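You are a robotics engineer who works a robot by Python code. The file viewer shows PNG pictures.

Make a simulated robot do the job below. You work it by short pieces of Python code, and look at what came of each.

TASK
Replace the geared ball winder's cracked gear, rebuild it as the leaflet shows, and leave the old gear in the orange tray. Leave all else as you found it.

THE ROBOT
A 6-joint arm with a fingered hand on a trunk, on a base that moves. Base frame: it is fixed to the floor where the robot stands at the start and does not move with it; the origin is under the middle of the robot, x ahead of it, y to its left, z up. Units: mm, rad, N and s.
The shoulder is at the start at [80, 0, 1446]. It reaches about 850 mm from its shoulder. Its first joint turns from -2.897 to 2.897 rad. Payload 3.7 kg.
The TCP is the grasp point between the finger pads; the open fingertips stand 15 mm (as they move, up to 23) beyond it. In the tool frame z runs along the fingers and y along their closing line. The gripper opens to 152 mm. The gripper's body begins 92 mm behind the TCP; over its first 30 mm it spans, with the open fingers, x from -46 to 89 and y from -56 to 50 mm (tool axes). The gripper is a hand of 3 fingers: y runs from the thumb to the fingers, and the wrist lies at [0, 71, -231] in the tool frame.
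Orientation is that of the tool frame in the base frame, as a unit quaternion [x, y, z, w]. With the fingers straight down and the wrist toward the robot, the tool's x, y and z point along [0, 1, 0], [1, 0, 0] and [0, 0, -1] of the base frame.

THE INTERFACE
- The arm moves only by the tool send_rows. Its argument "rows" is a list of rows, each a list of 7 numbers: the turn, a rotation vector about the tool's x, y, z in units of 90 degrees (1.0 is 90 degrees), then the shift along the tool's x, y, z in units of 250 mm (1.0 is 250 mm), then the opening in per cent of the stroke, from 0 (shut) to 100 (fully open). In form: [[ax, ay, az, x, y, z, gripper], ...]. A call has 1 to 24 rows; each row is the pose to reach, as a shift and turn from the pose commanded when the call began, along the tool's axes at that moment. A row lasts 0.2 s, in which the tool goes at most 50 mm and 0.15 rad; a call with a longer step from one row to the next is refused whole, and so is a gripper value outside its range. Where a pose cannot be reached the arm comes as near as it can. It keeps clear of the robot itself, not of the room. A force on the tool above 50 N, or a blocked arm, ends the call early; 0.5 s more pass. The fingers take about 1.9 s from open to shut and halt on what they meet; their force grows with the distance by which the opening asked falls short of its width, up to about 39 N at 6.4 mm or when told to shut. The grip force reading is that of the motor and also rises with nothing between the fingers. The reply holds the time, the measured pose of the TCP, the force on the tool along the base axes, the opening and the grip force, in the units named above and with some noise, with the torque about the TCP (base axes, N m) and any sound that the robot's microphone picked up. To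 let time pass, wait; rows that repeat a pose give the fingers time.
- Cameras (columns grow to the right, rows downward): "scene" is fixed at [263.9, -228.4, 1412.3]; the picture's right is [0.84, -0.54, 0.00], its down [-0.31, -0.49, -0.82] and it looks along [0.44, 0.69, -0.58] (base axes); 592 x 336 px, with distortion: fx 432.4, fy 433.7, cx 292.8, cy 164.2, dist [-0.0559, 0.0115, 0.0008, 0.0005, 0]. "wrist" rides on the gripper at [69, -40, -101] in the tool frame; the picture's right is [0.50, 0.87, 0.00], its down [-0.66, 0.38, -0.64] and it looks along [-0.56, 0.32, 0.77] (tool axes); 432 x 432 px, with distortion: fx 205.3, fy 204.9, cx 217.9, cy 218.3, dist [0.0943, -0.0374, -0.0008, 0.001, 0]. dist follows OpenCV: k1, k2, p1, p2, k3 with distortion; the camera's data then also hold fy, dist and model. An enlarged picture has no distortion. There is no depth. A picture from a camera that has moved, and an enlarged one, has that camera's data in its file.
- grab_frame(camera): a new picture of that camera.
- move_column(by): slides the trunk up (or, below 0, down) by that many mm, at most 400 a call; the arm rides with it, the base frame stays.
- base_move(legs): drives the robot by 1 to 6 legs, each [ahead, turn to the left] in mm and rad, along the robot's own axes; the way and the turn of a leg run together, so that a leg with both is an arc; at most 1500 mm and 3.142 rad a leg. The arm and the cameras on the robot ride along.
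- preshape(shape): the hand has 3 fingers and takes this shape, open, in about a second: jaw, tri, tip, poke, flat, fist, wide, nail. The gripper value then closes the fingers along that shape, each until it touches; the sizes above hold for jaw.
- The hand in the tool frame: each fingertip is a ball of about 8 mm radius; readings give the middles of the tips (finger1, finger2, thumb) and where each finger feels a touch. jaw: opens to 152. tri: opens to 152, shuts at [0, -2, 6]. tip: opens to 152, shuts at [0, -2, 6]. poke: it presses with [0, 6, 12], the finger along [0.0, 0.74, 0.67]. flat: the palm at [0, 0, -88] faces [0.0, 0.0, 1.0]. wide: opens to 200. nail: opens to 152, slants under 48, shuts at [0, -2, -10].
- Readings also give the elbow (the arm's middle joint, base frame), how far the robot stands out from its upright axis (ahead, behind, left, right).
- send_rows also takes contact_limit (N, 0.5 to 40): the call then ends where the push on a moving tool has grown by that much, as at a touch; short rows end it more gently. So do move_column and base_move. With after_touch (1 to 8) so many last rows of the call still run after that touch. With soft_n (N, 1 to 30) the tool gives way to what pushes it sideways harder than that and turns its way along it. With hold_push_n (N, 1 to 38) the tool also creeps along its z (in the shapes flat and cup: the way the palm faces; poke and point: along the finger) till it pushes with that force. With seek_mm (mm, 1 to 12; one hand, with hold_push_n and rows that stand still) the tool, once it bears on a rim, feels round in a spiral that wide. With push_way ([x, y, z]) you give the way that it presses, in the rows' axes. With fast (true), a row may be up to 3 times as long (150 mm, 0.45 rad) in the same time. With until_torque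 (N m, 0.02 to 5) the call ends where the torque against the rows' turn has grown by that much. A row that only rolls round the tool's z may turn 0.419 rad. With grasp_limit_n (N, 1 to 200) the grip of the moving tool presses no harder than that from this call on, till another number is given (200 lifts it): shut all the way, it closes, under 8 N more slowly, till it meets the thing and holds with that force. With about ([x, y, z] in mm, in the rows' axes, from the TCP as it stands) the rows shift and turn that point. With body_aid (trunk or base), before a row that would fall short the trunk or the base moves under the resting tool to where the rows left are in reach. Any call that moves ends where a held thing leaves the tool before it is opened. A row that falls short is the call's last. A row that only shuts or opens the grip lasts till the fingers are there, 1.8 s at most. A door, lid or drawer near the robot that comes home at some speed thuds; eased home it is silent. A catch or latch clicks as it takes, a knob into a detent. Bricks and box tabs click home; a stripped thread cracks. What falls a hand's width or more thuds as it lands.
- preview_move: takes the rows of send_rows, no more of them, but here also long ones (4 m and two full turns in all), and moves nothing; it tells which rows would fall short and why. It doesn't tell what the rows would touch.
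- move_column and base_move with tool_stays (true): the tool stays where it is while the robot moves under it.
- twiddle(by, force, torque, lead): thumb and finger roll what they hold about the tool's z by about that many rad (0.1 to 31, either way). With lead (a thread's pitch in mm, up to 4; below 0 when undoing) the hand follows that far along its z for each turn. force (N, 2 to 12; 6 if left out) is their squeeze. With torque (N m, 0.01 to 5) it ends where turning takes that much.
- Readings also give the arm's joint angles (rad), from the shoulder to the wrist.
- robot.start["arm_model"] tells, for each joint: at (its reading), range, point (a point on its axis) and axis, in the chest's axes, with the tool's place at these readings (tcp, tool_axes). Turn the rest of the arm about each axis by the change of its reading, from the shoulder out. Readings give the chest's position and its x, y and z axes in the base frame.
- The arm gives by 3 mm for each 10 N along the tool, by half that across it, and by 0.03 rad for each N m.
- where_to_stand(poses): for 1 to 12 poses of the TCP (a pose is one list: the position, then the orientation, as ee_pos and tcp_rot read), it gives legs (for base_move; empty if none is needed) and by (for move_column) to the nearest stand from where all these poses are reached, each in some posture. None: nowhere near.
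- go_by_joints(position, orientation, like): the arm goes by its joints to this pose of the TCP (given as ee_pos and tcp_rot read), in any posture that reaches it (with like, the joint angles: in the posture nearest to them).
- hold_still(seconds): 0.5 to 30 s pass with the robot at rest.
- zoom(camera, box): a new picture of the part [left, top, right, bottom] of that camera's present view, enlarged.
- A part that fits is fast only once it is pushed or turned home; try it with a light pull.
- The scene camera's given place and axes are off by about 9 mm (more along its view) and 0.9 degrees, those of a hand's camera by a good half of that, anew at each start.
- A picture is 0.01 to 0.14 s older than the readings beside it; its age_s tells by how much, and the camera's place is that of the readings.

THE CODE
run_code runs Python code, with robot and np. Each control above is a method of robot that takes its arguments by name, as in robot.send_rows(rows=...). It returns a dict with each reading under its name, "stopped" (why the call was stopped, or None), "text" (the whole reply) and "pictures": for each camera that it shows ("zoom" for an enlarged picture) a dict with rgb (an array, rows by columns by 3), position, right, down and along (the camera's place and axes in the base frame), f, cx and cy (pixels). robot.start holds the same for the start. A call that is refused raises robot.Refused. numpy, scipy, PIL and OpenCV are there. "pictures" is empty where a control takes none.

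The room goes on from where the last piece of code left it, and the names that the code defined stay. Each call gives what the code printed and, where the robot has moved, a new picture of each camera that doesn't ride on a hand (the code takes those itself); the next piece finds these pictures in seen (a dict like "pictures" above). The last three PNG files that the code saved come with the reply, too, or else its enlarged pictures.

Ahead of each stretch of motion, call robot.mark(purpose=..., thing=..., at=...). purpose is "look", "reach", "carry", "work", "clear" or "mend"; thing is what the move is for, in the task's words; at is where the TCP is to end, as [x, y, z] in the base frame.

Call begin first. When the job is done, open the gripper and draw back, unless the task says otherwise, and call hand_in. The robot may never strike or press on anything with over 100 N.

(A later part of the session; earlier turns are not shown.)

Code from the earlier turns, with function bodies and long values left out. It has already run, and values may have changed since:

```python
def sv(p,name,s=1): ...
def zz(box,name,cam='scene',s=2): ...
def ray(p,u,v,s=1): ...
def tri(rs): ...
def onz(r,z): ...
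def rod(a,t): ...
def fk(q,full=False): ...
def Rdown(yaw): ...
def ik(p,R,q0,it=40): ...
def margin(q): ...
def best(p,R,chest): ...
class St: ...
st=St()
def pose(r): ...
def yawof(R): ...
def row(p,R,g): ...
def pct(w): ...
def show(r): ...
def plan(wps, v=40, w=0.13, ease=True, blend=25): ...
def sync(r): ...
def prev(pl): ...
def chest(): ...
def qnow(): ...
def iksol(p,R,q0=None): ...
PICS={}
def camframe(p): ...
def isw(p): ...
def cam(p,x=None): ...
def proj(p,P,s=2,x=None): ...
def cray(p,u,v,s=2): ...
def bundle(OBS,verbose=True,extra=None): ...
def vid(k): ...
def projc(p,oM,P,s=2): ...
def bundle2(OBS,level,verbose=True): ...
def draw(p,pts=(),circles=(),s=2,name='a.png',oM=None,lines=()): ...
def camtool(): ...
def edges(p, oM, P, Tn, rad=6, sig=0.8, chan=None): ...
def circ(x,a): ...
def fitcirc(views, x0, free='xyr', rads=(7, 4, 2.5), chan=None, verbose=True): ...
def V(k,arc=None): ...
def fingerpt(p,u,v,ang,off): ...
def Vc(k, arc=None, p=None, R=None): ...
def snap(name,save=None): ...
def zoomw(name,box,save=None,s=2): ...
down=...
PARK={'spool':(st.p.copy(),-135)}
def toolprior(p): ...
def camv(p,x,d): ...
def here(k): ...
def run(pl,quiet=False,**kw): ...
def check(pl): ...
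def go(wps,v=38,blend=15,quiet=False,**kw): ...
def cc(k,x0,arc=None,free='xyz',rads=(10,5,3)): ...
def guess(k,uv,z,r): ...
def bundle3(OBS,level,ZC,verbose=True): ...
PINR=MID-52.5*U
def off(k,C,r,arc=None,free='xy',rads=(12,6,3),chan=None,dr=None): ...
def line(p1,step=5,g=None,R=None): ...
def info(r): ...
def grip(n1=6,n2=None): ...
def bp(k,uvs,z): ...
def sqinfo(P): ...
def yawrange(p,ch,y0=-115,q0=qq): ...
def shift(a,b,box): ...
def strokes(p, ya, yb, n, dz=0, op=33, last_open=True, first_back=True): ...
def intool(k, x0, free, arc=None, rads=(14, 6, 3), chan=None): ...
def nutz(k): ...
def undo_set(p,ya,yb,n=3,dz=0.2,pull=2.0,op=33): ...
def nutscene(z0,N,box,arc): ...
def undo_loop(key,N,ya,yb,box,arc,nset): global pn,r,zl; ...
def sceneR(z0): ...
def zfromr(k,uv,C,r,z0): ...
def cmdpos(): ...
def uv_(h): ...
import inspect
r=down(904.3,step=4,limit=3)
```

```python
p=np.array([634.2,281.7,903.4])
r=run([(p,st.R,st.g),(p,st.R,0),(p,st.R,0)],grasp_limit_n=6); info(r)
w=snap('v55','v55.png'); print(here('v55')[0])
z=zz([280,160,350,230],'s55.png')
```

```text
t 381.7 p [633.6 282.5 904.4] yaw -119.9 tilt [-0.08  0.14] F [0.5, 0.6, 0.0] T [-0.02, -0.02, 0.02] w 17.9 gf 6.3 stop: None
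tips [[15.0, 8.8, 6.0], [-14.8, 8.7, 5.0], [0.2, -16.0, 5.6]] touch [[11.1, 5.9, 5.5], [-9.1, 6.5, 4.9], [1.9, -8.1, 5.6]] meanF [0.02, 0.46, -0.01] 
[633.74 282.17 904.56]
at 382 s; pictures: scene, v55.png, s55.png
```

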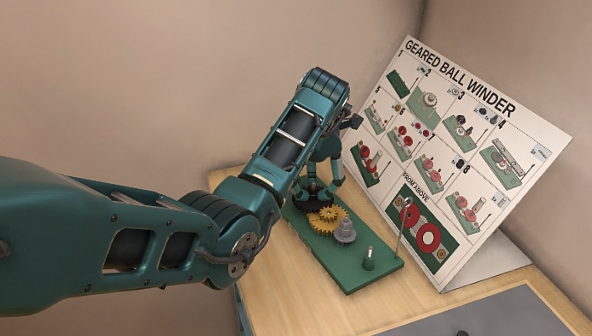

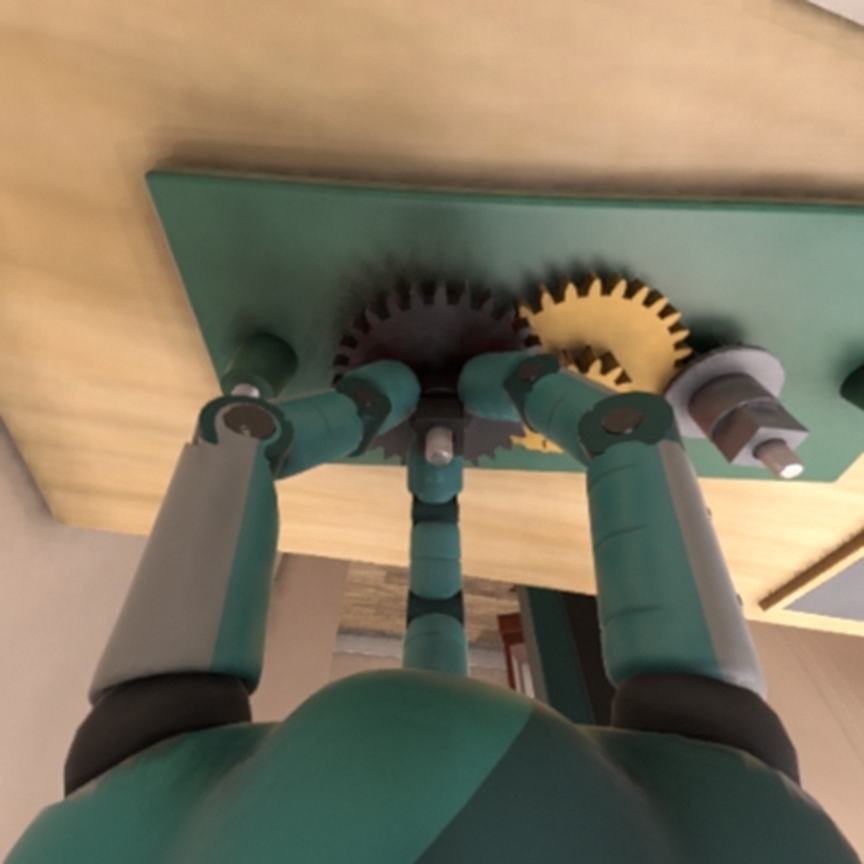

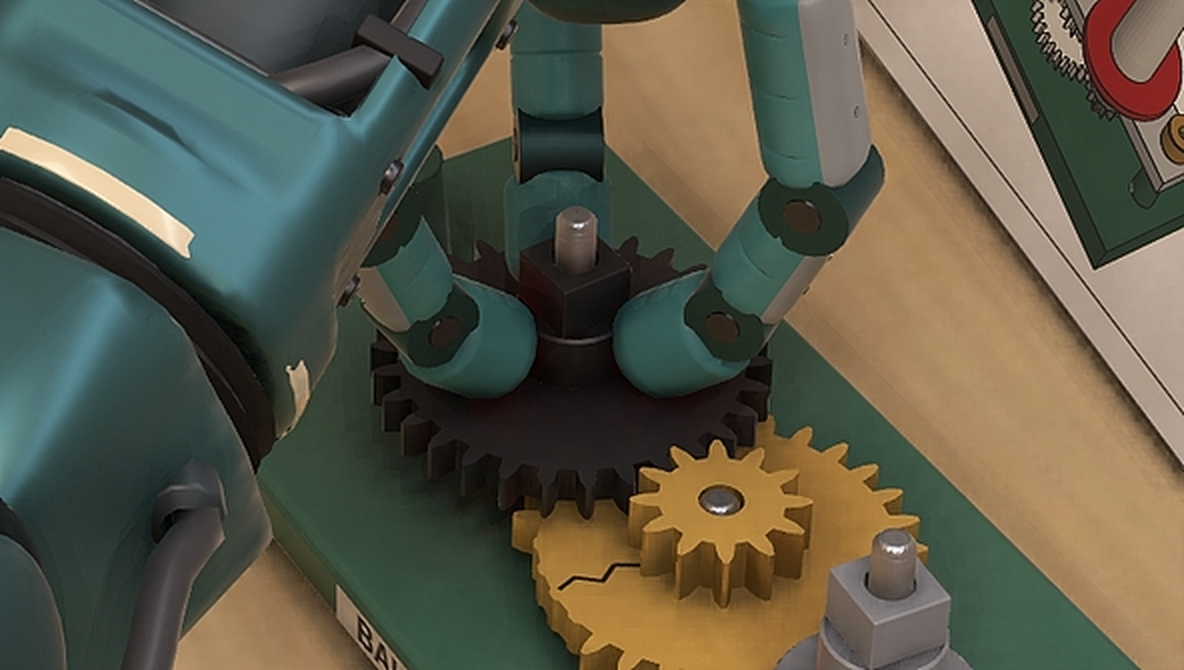

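```python
robot.mark(purpose='carry',thing='black gear',at=[520,290,888])
r=run([(st.p,st.R,0)],grasp_limit_n=10,quiet=True); info(r)
r=run(line([633.8,281.0,930],step=5),contact_limit=8); info(r)
w=snap('v56','v56.png'); print(here('v56')[0])
z=zz([280,150,350,220],'s56.png')
```

```text
tips [[15.0, 8.8, 6.0], [-13.6, 7.9, 4.9], [0.2, -16.0, 5.6]] touch [[11.2, 6.0, 6.7], [-9.2, 8.4, 5.1], [1.0, -8.4, 6.2]] meanF [-0.01, 0.29, 0.11] 
t 384.1 p [632.8 282.5 930.1] yaw -119.9 tilt [-0.08  0.14] F [2.5, 1.4, -0.8] T [0.04, 0.01, 0.01] w 18.4 gf 9.6 stop: None
tips [[15.0, 8.8, 6.0], [-13.6, 7.9, 4.9], [0.2, -16.0, 5.6]] touch [[12.0, 5.9, 5.9], [-9.1, 8.6, 5.1], [1.5, -8.3, 6.4]] meanF None 
[633.14 282.56 929.6 ]
at 384 s; pictures: scene, v56.png, s56.png
```

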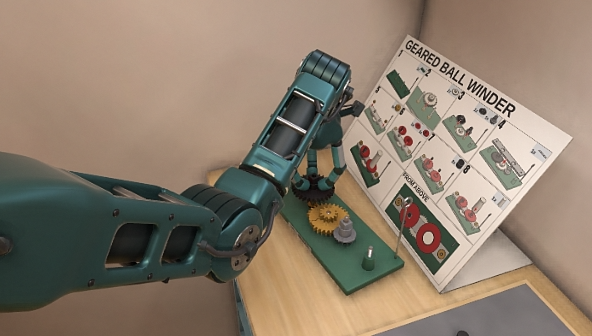

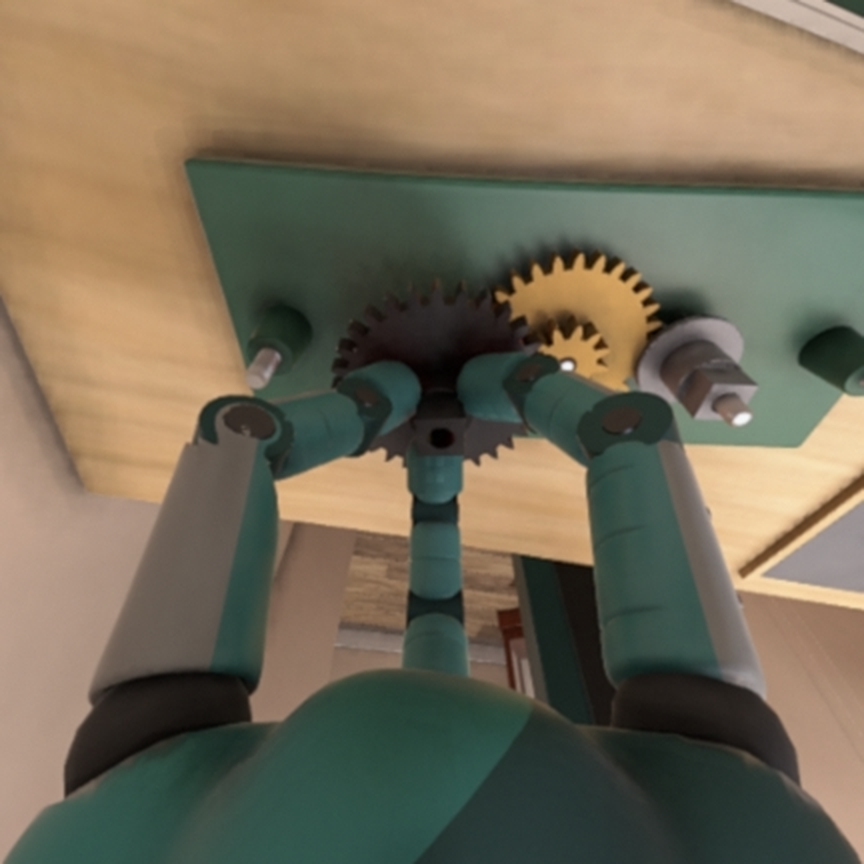

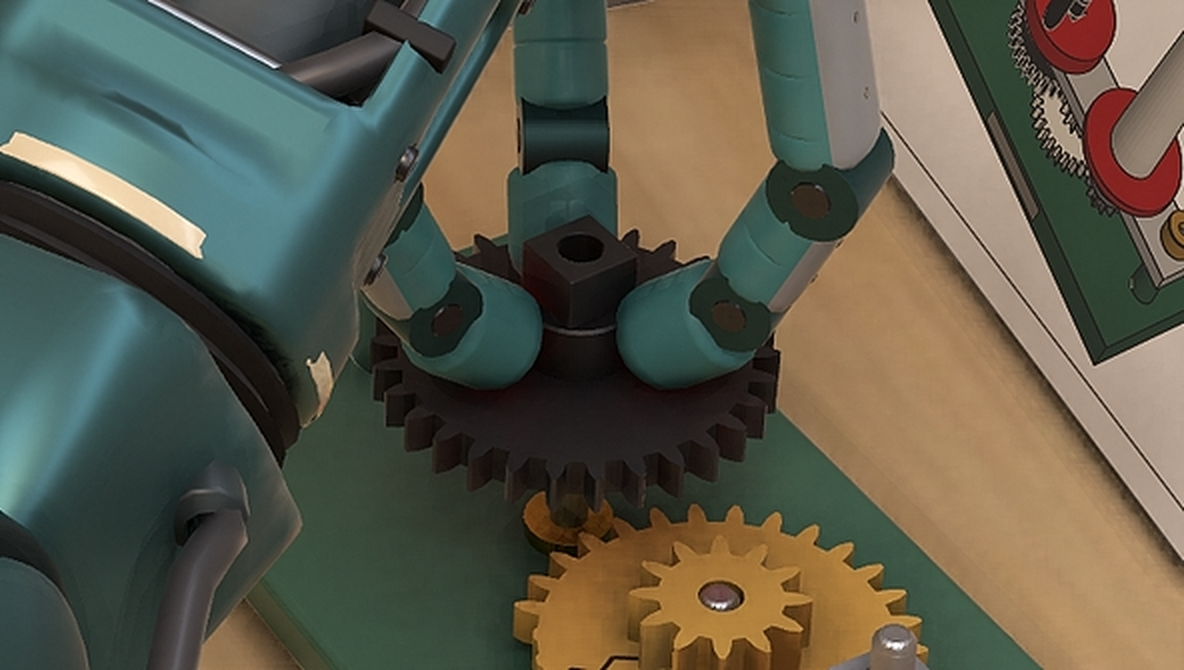

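```python
print(bp('v56',[(280,521),(590,545),(88,490),(740,572)],851))
print(bp('v56',[(188,160),(800,445),(560,440)],864))
r=run(line([633.9,280.4,957],step=7),contact_limit=8); info(r)
w=snap('v57','v57.png'); print(here('v57')[0])
z=zz([270,130,370,230],'s57.png')
```

```text
[[485.22 393.39 851.  ]
 [457.41 168.87 851.  ]
 [518.57 504.84 851.  ]
 [426.15  49.34 851.  ]]
[[697.45 367.58 864.  ]
 [567.4   88.78 864.  ]
 [571.12 214.59 864.  ]]
t 385.7 p [633.8 280.4 958.2] yaw -119.9 tilt [-0.08  0.14] F [-0.5, -0.8, -0.3] T [-0.02, -0.01, 0.07] w 18.1 gf 9.5 stop: None
tips [[15.0, 8.8, 6.0], [-14.1, 8.4, 5.4], [-0.7, -13.8, 5.7]] touch [[10.7, 6.4, 5.6], [-9.0, 8.5, 5.0], [1.2, -8.9, 5.6]] meanF None 
[633.33 280.38 957.62]
at 386 s; pictures: scene, v57.png, s57.png
```

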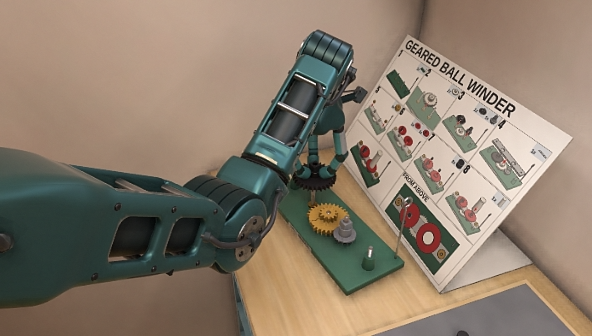

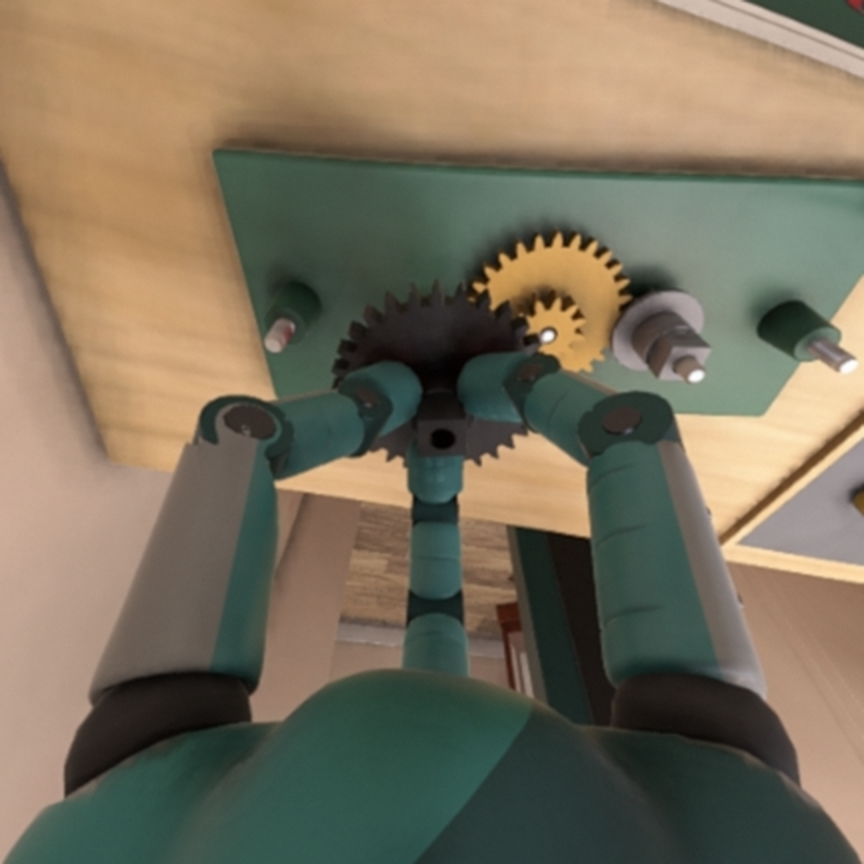

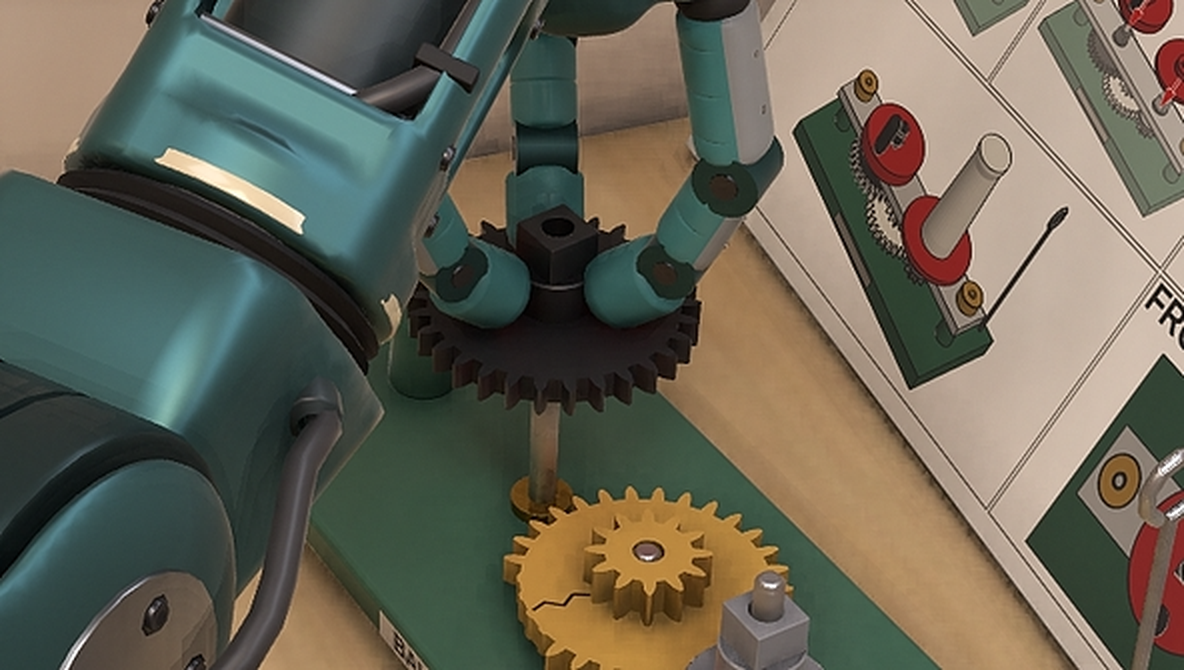

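```python
r=go([([633.9,280.4,972],None,None),([600,283,972],None,None),([530,289,935],None,None),([522,290,900],None,None)],v=30,blend=10); info(r)
w=snap('v58','v58.png'); print(here('v58')[0])
z=zz([230,170,330,270],'s58.png')
```

```text
t 387.6 p [521.6 290.4 899.7] yaw -119.9 tilt [-0.11  0.03] F [0.1, 0.1, -0.2] T [0.0, -0.03, -0.01] w 17.5 gf 10.1 stop: None
tips [[15.0, 8.8, 6.0], [-13.9, 8.6, 5.7], [0.7, -14.7, 5.9]] touch [[11.1, 5.2, 5.8], [-9.5, 8.0, 4.7], [0.5, -9.1, 5.8]] meanF None 
[521.61 290.19 899.89]
at 388 s; pictures: scene, v58.png, s58.png
```

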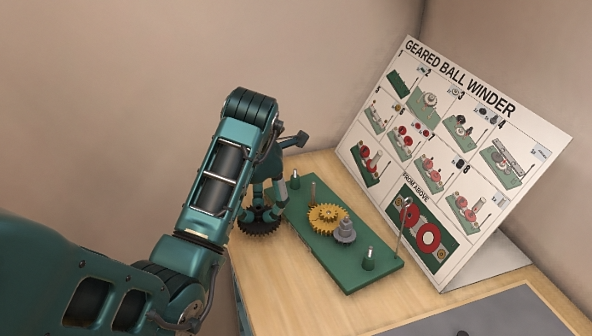

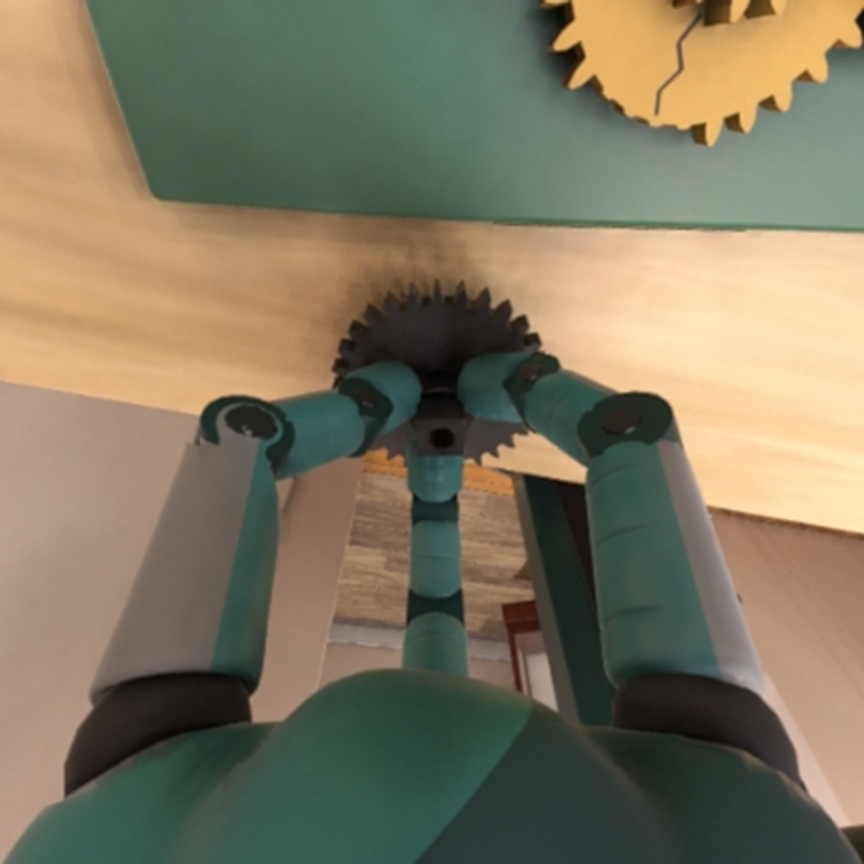

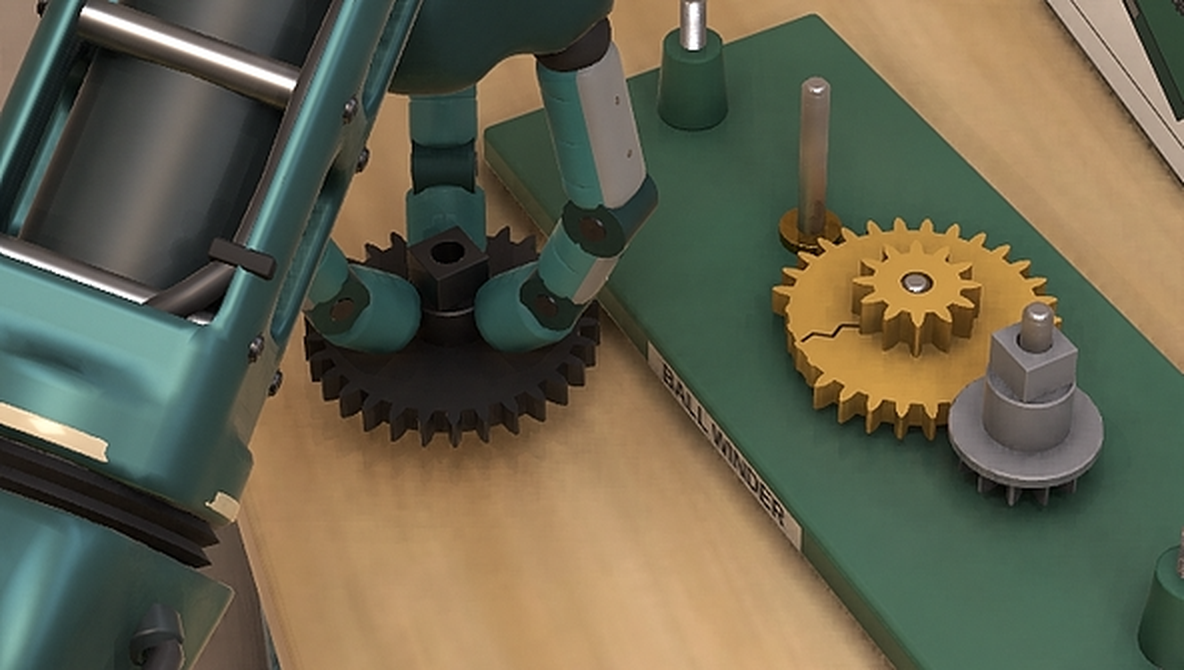

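```python
r=down(875,step=2.5,limit=2); info(r)
print(st.p)
w=snap('v59','v59.png'); print(here('v59')[0])
z=zz([235,190,295,250],'s59.png')
```

```text
t 389.9 p [522.2 290.4 883.3] yaw -119.9 tilt [-0.11  0.03] F [0.5, 0.0, -0.2] T [-0.02, 0.03, -0.01] w 18.3 gf 10.5 stop: stopped in row 9: the force on the tool changed by as much as was asked; the commanded pose now lies on the row's line, as far along as the tool got
tips [[15.0, 8.8, 6.0], [-14.4, 7.7, 5.0], [0.7, -14.7, 5.9]] touch [[11.1, 6.8, 6.6], [-9.0, 8.5, 5.2], [1.3, -9.2, 5.4]] meanF None 
[522.  290.  883.3]
[520.89 290.03 883.3 ]
at 390 s; pictures: scene, v59.png, s59.png
```

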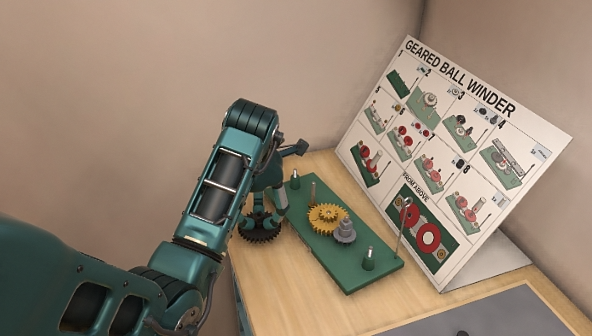

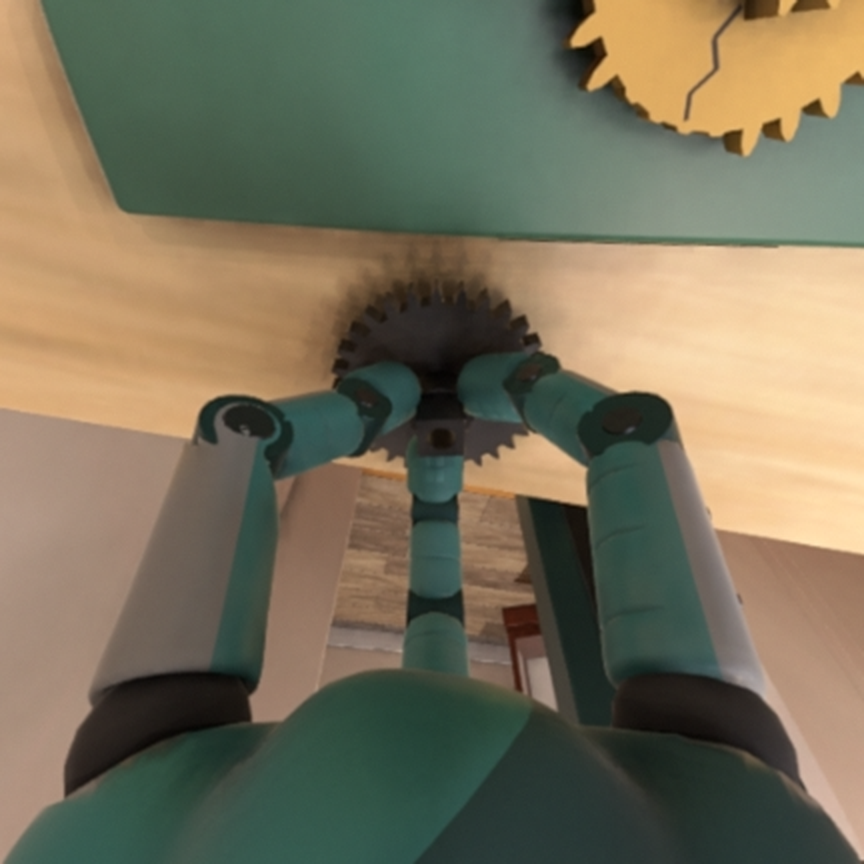

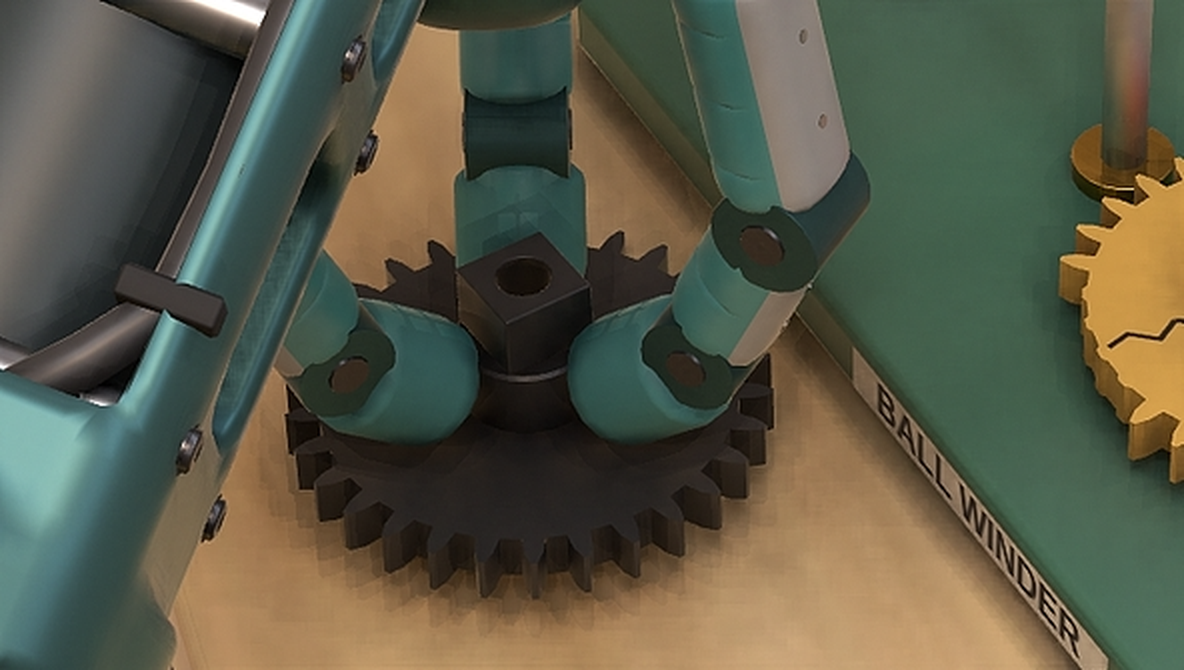

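```python
p=np.array([522,290,881.8])
r=run([(p,st.R,0)]*3); info(r)
print([k for k in PICS.keys()][-20:])
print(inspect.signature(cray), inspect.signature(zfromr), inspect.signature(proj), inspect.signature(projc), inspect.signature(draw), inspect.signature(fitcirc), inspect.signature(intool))
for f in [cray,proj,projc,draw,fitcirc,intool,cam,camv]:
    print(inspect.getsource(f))
```

```text
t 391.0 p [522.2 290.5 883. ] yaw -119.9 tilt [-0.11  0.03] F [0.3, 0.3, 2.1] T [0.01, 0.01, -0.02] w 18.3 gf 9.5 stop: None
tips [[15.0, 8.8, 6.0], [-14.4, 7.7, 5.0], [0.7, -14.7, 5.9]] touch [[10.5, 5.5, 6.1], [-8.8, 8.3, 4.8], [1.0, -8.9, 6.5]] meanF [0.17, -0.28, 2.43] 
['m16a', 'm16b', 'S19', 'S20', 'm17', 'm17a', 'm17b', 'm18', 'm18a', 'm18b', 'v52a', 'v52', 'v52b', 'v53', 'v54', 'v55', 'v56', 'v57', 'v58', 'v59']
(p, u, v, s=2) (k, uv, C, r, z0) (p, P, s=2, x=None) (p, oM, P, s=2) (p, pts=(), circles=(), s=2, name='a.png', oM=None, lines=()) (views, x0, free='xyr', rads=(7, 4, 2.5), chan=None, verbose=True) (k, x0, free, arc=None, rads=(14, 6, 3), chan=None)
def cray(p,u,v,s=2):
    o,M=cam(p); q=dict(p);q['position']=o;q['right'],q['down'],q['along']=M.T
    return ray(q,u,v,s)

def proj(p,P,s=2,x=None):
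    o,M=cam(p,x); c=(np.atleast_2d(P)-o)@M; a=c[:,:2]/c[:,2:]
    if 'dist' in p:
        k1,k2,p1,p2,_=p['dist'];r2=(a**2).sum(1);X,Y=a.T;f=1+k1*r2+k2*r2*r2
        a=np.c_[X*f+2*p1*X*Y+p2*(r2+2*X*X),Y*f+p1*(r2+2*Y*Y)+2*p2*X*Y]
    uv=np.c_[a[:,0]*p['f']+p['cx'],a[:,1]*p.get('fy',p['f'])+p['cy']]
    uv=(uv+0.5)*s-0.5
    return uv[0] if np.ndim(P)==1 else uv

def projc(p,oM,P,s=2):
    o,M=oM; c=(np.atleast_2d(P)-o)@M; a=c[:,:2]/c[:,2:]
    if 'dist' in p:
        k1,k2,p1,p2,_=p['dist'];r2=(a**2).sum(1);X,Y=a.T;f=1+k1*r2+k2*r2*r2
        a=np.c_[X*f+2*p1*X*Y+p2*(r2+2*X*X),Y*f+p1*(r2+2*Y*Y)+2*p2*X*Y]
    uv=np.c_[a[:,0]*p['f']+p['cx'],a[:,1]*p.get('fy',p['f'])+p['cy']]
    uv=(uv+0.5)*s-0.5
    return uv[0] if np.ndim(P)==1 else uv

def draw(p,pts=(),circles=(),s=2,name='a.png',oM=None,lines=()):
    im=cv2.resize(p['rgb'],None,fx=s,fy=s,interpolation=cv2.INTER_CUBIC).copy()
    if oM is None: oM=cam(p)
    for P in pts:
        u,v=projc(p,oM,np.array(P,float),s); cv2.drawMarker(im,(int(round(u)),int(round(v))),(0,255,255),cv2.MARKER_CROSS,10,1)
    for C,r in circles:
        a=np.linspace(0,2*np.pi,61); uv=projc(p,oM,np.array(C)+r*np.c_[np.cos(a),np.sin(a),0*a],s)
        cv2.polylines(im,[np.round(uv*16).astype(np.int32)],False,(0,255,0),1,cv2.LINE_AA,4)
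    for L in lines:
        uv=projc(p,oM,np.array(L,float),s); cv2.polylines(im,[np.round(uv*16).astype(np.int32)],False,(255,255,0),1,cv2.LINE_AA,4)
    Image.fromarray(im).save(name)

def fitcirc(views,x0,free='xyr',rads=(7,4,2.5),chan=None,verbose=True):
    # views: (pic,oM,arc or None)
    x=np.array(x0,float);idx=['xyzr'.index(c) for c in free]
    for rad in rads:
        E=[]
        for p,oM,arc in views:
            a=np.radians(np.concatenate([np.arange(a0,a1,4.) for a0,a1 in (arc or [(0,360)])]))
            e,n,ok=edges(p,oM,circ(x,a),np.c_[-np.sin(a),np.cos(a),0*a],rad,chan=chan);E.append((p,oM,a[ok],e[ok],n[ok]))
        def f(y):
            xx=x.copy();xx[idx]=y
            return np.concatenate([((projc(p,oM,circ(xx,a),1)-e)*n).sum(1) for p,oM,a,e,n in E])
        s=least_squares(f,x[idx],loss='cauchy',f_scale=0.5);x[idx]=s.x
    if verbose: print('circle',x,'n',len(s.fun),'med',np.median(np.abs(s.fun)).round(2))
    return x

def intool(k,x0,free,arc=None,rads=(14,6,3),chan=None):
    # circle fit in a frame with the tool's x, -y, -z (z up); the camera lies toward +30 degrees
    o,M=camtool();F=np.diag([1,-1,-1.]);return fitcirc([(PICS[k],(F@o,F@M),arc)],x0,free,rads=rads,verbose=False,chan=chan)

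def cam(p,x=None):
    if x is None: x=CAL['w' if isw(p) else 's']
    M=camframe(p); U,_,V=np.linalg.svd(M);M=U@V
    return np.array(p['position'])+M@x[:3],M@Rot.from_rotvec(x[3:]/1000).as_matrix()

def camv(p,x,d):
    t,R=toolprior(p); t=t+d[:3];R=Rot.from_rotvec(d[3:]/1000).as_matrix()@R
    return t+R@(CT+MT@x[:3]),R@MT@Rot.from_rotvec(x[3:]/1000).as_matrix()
at 391 s; pictures: scene
```

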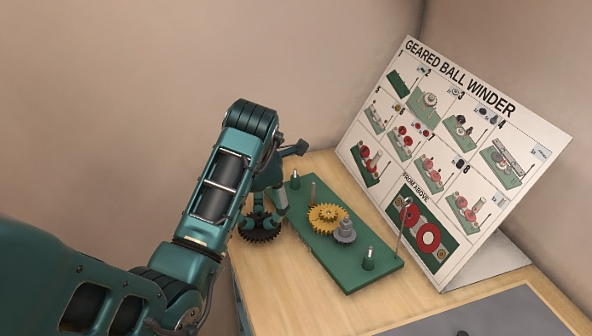

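```python
PARK['black']=(np.array([522,290,882.5]),-120,np.array([521.5,290.2,883.0]))
robot.mark(purpose='clear',thing='black gear',at=[522,290,915])
r=run([(np.array([522,290,882.6]),st.R,pct(30)),(np.array([522,290,884]),st.R,pct(35))],quiet=True); info(r)
w=snap('v60','v60.png')
robot.mark(purpose='reach',thing='grey pinion',at=[*PINR[:2],901])
r=go([([522,290,925],None,None),([560,250,945],None,None),([PINR[0],PINR[1],948],None,pct(34)),([PINR[0],PINR[1],934],None,pct(34))],v=32,blend=10); info(r)
w=snap('v61','v61.png'); print(here('v61')[0])
z=zz([230,170,380,270],'s61.png')
```

```text
tips [[24.8, 14.3, 6.3], [-22.1, 13.0, 5.7], [0.3, -27.7, 6.1]] touch None meanF None 
t 394.8 p [628.9 177.5 933.7] yaw -119.9 tilt [-0.08  0.14] F [-0.4, 0.0, 0.5] T [-0.02, 0.02, -0.03] w 32.0 gf 0.1 stop: None
tips [[20.7, 12.0, 5.8], [-21.6, 11.4, 5.9], [-0.1, -24.5, 5.2]] touch None meanF None 
[628.31 177.51 933.94]
at 395 s; pictures: scene, v60.png, v61.png, s61.png
```

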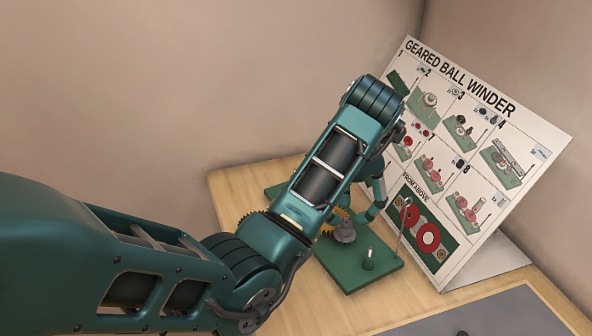

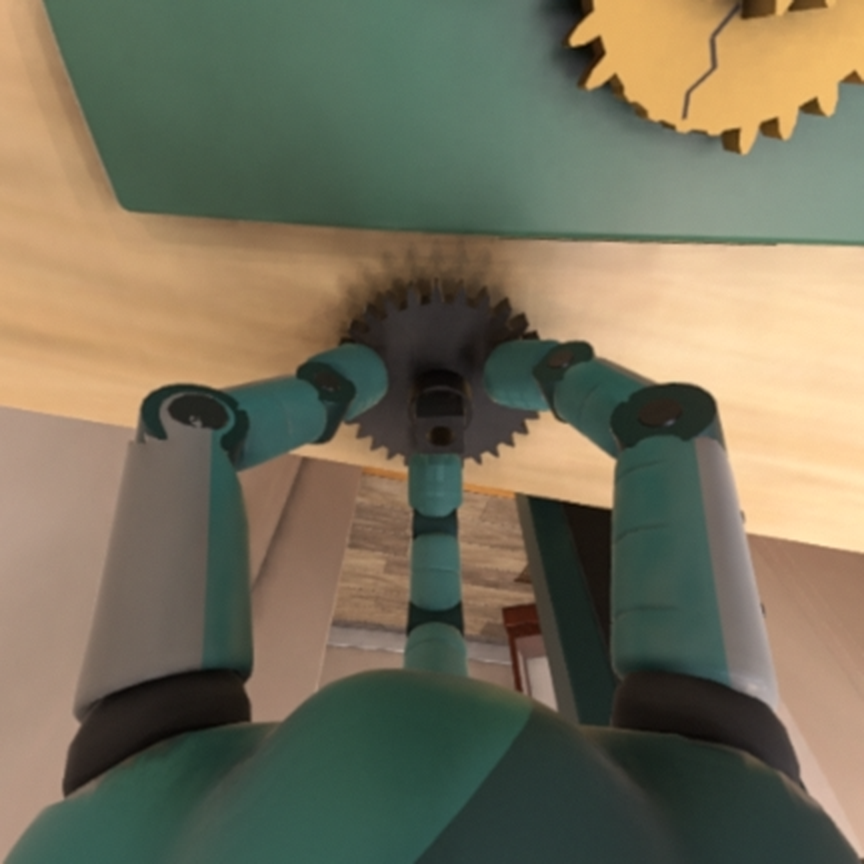

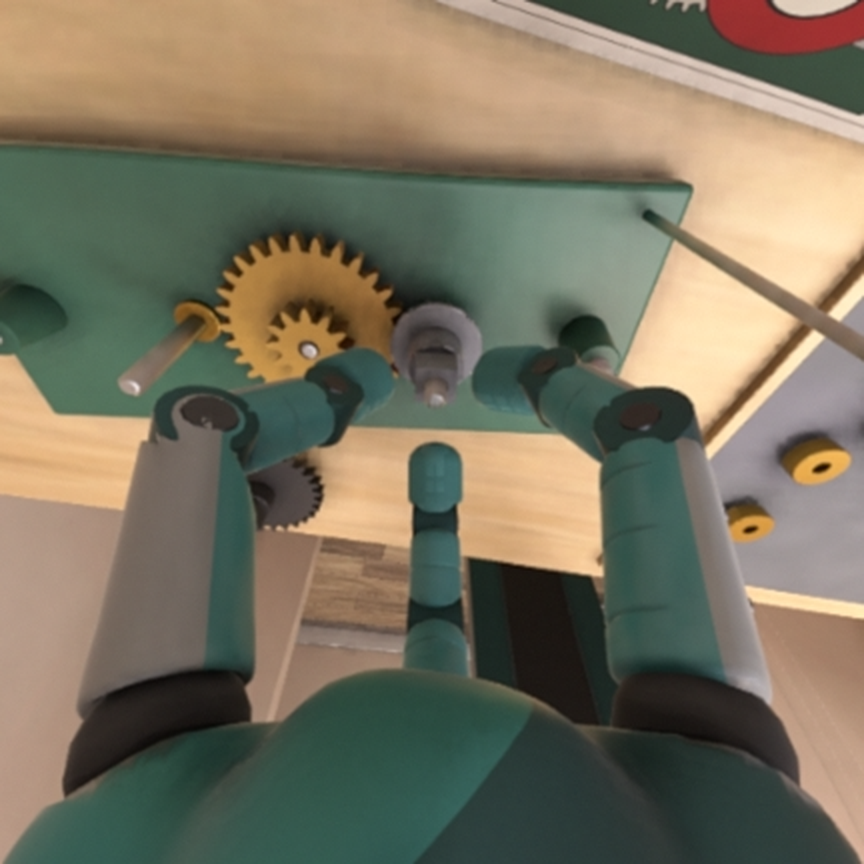

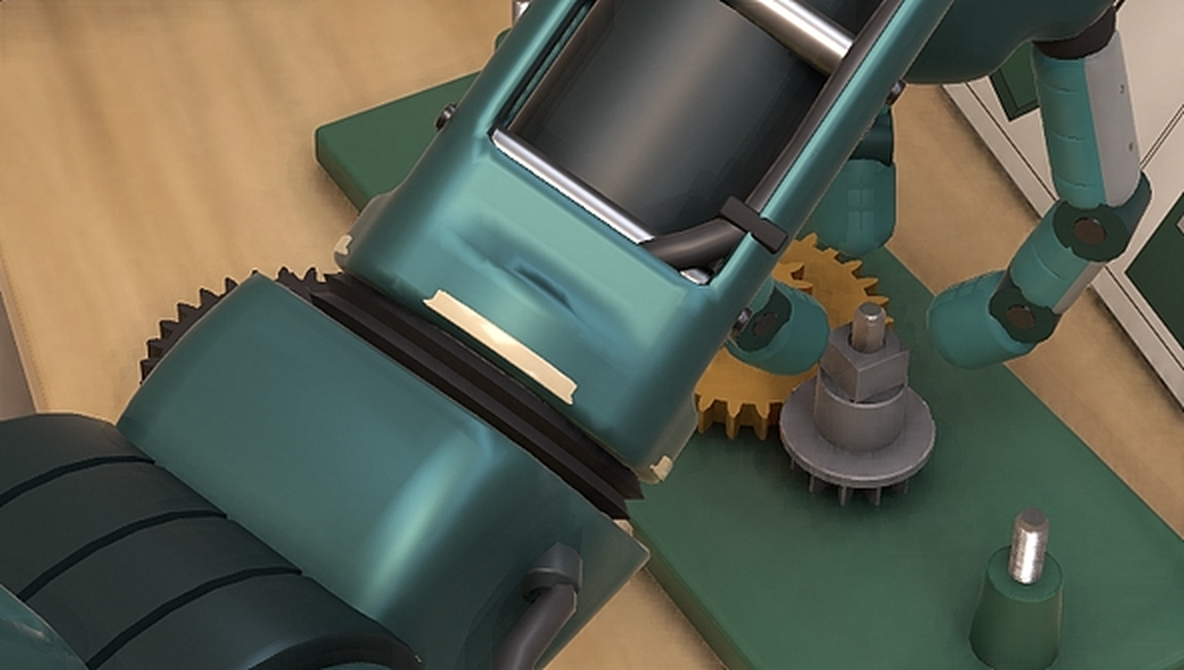

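```python
S21=zz([325,210,365,250],'s62.png'); PICS['S21']=S21
zoomw('v61a',[185,140,255,210],'v61a.png')
x=fitcirc([V('S21'),V('v61a')],[*PINR[:2],880,20],'zr',rads=(14,6,3))
draw(S21,circles=[(x[:3],x[3])],name='a.png')
```

```text
circle [628.31 176.05 880.26  19.95] n 109 med 0.71
at 395 s; pictures: s62.png, v61a.png, a.png
```

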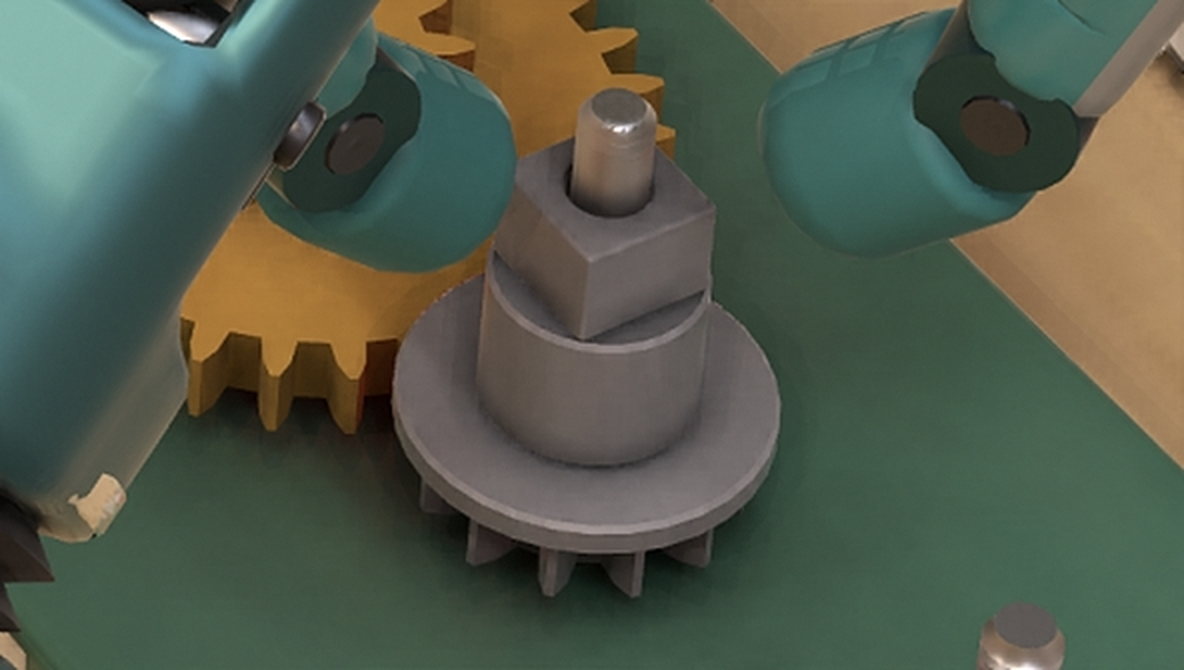

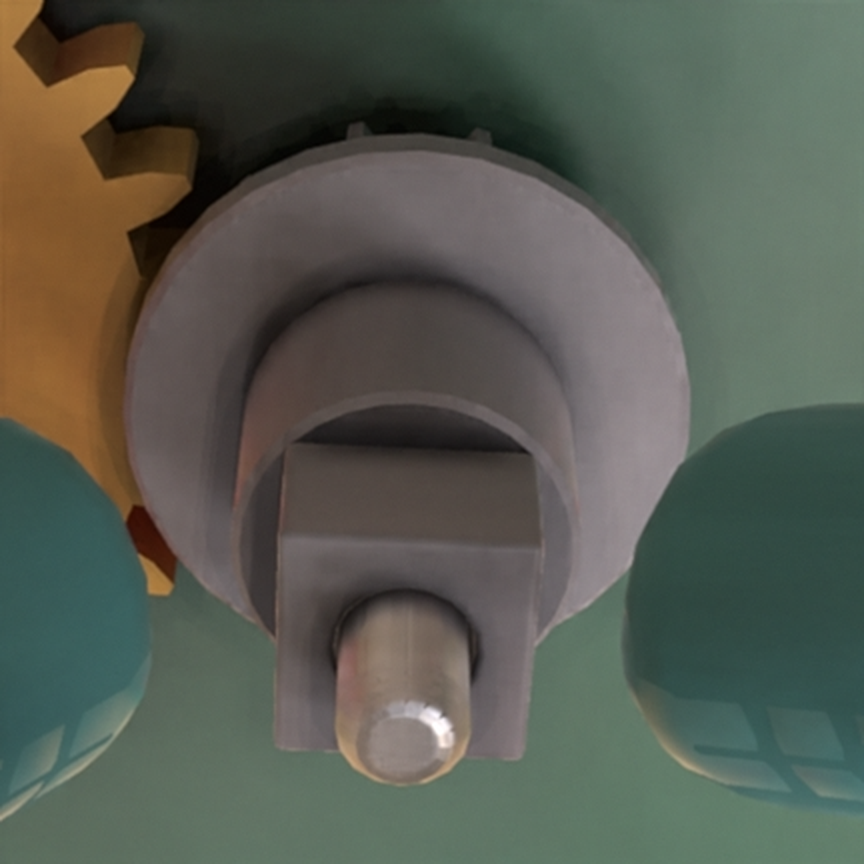

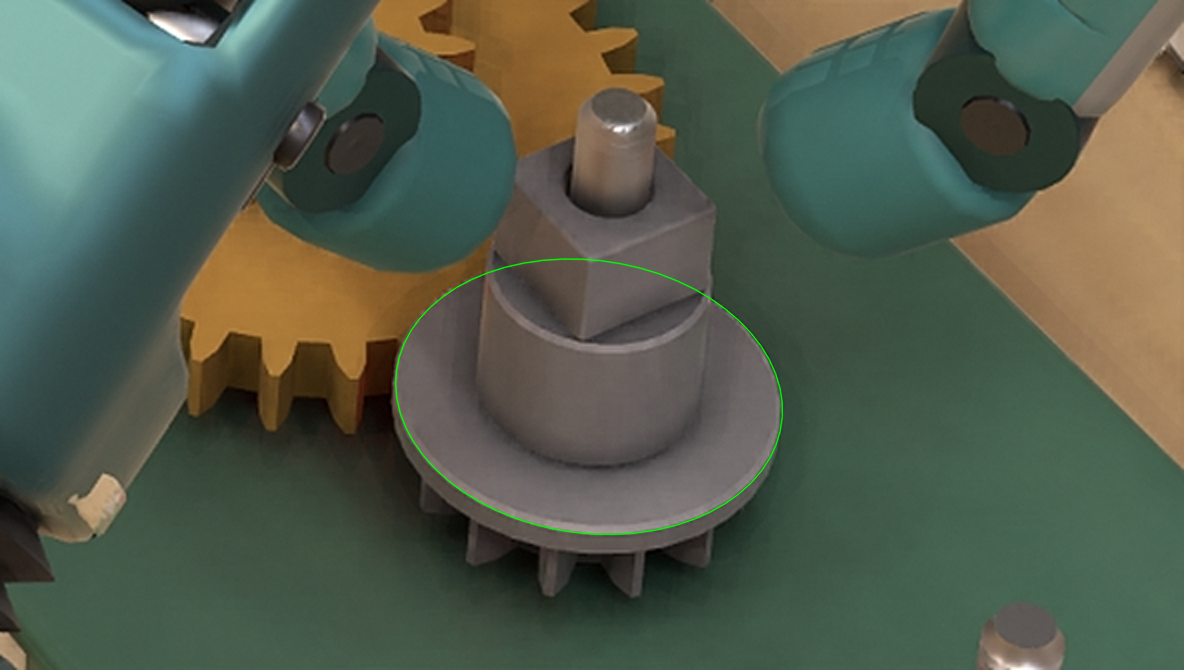

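```python
def angs(P,C): 
    d=P[:,:2]-np.array(C)[:2]; return np.degrees(np.arctan2(d[:,1],d[:,0])).round(1), np.linalg.norm(d,axis=1).round(1)
P=bp('S21',[(425,511),(471,563),(548,597),(636,597),(708,566)],868.3); print(angs(P,PINR))
P=bp('S21',[(589,258),(715,207),(516,178)],910); print(angs(P,PINR))
P=bp('v61a',[(280,534),(542,547),(523,759),(275,750)],910); print(sqinfo(P))
P=bp('v61a',[(357,123),(481,130)],868.3); print(angs(P,PINR))
print(here('v61a')[0])
r=run(line([628.5,175.0,908],step=9,g=pct(34)),quiet=True); info(r)
p=np.array([628.5,175.0,900.0])
r=run(line(p,step=4),contact_limit=3); info(r)
w=snap('v62','v62.png'); print(here('v62')[0])
```

```text
(array([ 164.8, -167.3, -138.5, -109.2,  -79.7]), array([17.4, 17.7, 18. , 17.7, 17.6]))
(array([-138.5,  -51.5,  143.5]), array([11.3, 10.9,  9.4]))
(array([628.35, 177.44, 910.  ]), np.float64(-2.9619554401864026), array([15.69, 15.66, 15.5 , 15.79]))
(array([ 15.9, -13.5]), array([17.4, 16.7]))
[628.31 177.51 933.94]
tips [[22.1, 11.9, 6.0], [-21.9, 12.9, 6.0], [-0.1, -24.5, 5.2]] touch None meanF None 
t 396.6 p [627.6 175.7 900.7] yaw -119.9 tilt [-0.08  0.14] F [0.2, -0.4, 1.2] T [-0.02, 0.01, -0.03] w 33.1 gf 0.1 stop: None
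tips [[22.1, 11.9, 6.0], [-21.9, 12.9, 6.0], [-0.1, -24.5, 5.2]] touch None meanF None 
[627.73 175.75 900.21]
at 397 s; pictures: scene, v62.png
```

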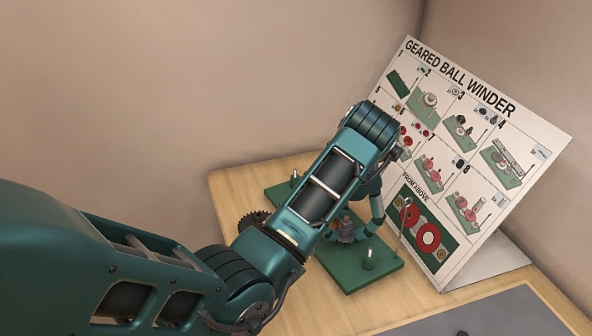

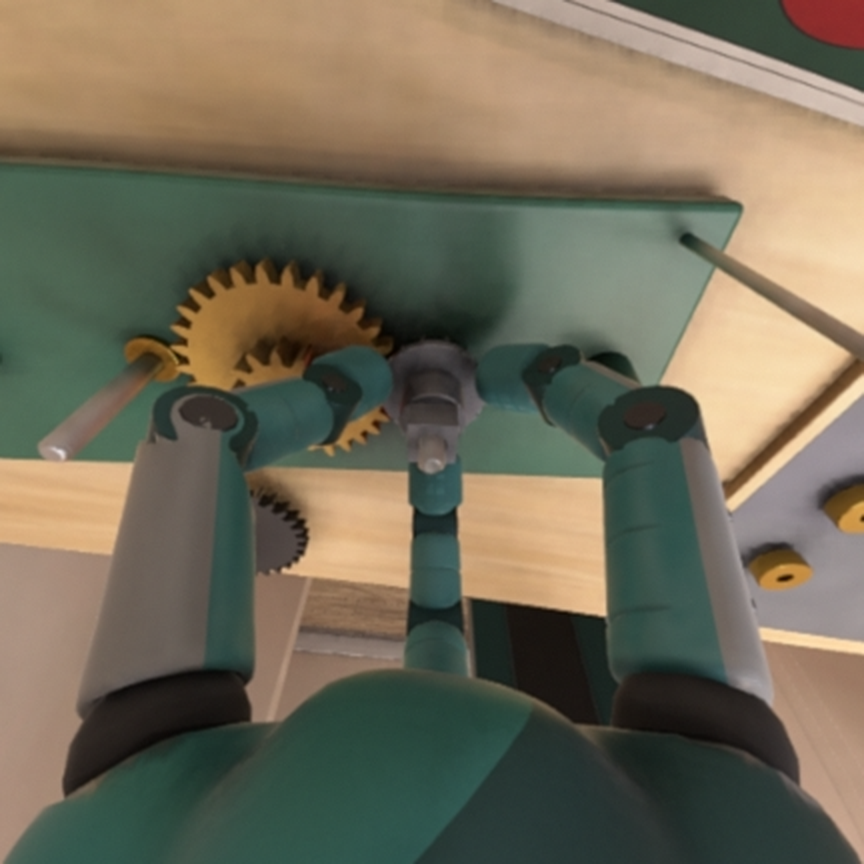

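```python
p=np.array([628.8,176.2,900.0])
r=run([(p,st.R,st.g),(p,st.R,0),(p,st.R,0)],grasp_limit_n=6); info(r)
w=snap('v63','v63.png'); print(here('v63')[0])
z=zz([315,200,375,260],'s63.png')
```

```text
t 397.9 p [629.9 175.8 900.9] yaw -119.9 tilt [-0.08  0.14] F [0.1, 0.1, -0.5] T [-0.01, -0.03, -0.02] w 19.4 gf 5.8 stop: None
tips [[13.7, 7.9, 5.5], [-14.7, 8.2, 6.7], [-0.1, -16.4, 5.8]] touch [[9.6, 3.1, 6.1], [-9.5, 4.5, 6.0], [1.1, -11.5, 5.8]] meanF [0.06, -0.27, -0.22] 
[628.85 175.45 900.65]
at 398 s; pictures: scene, v63.png, s63.png
```

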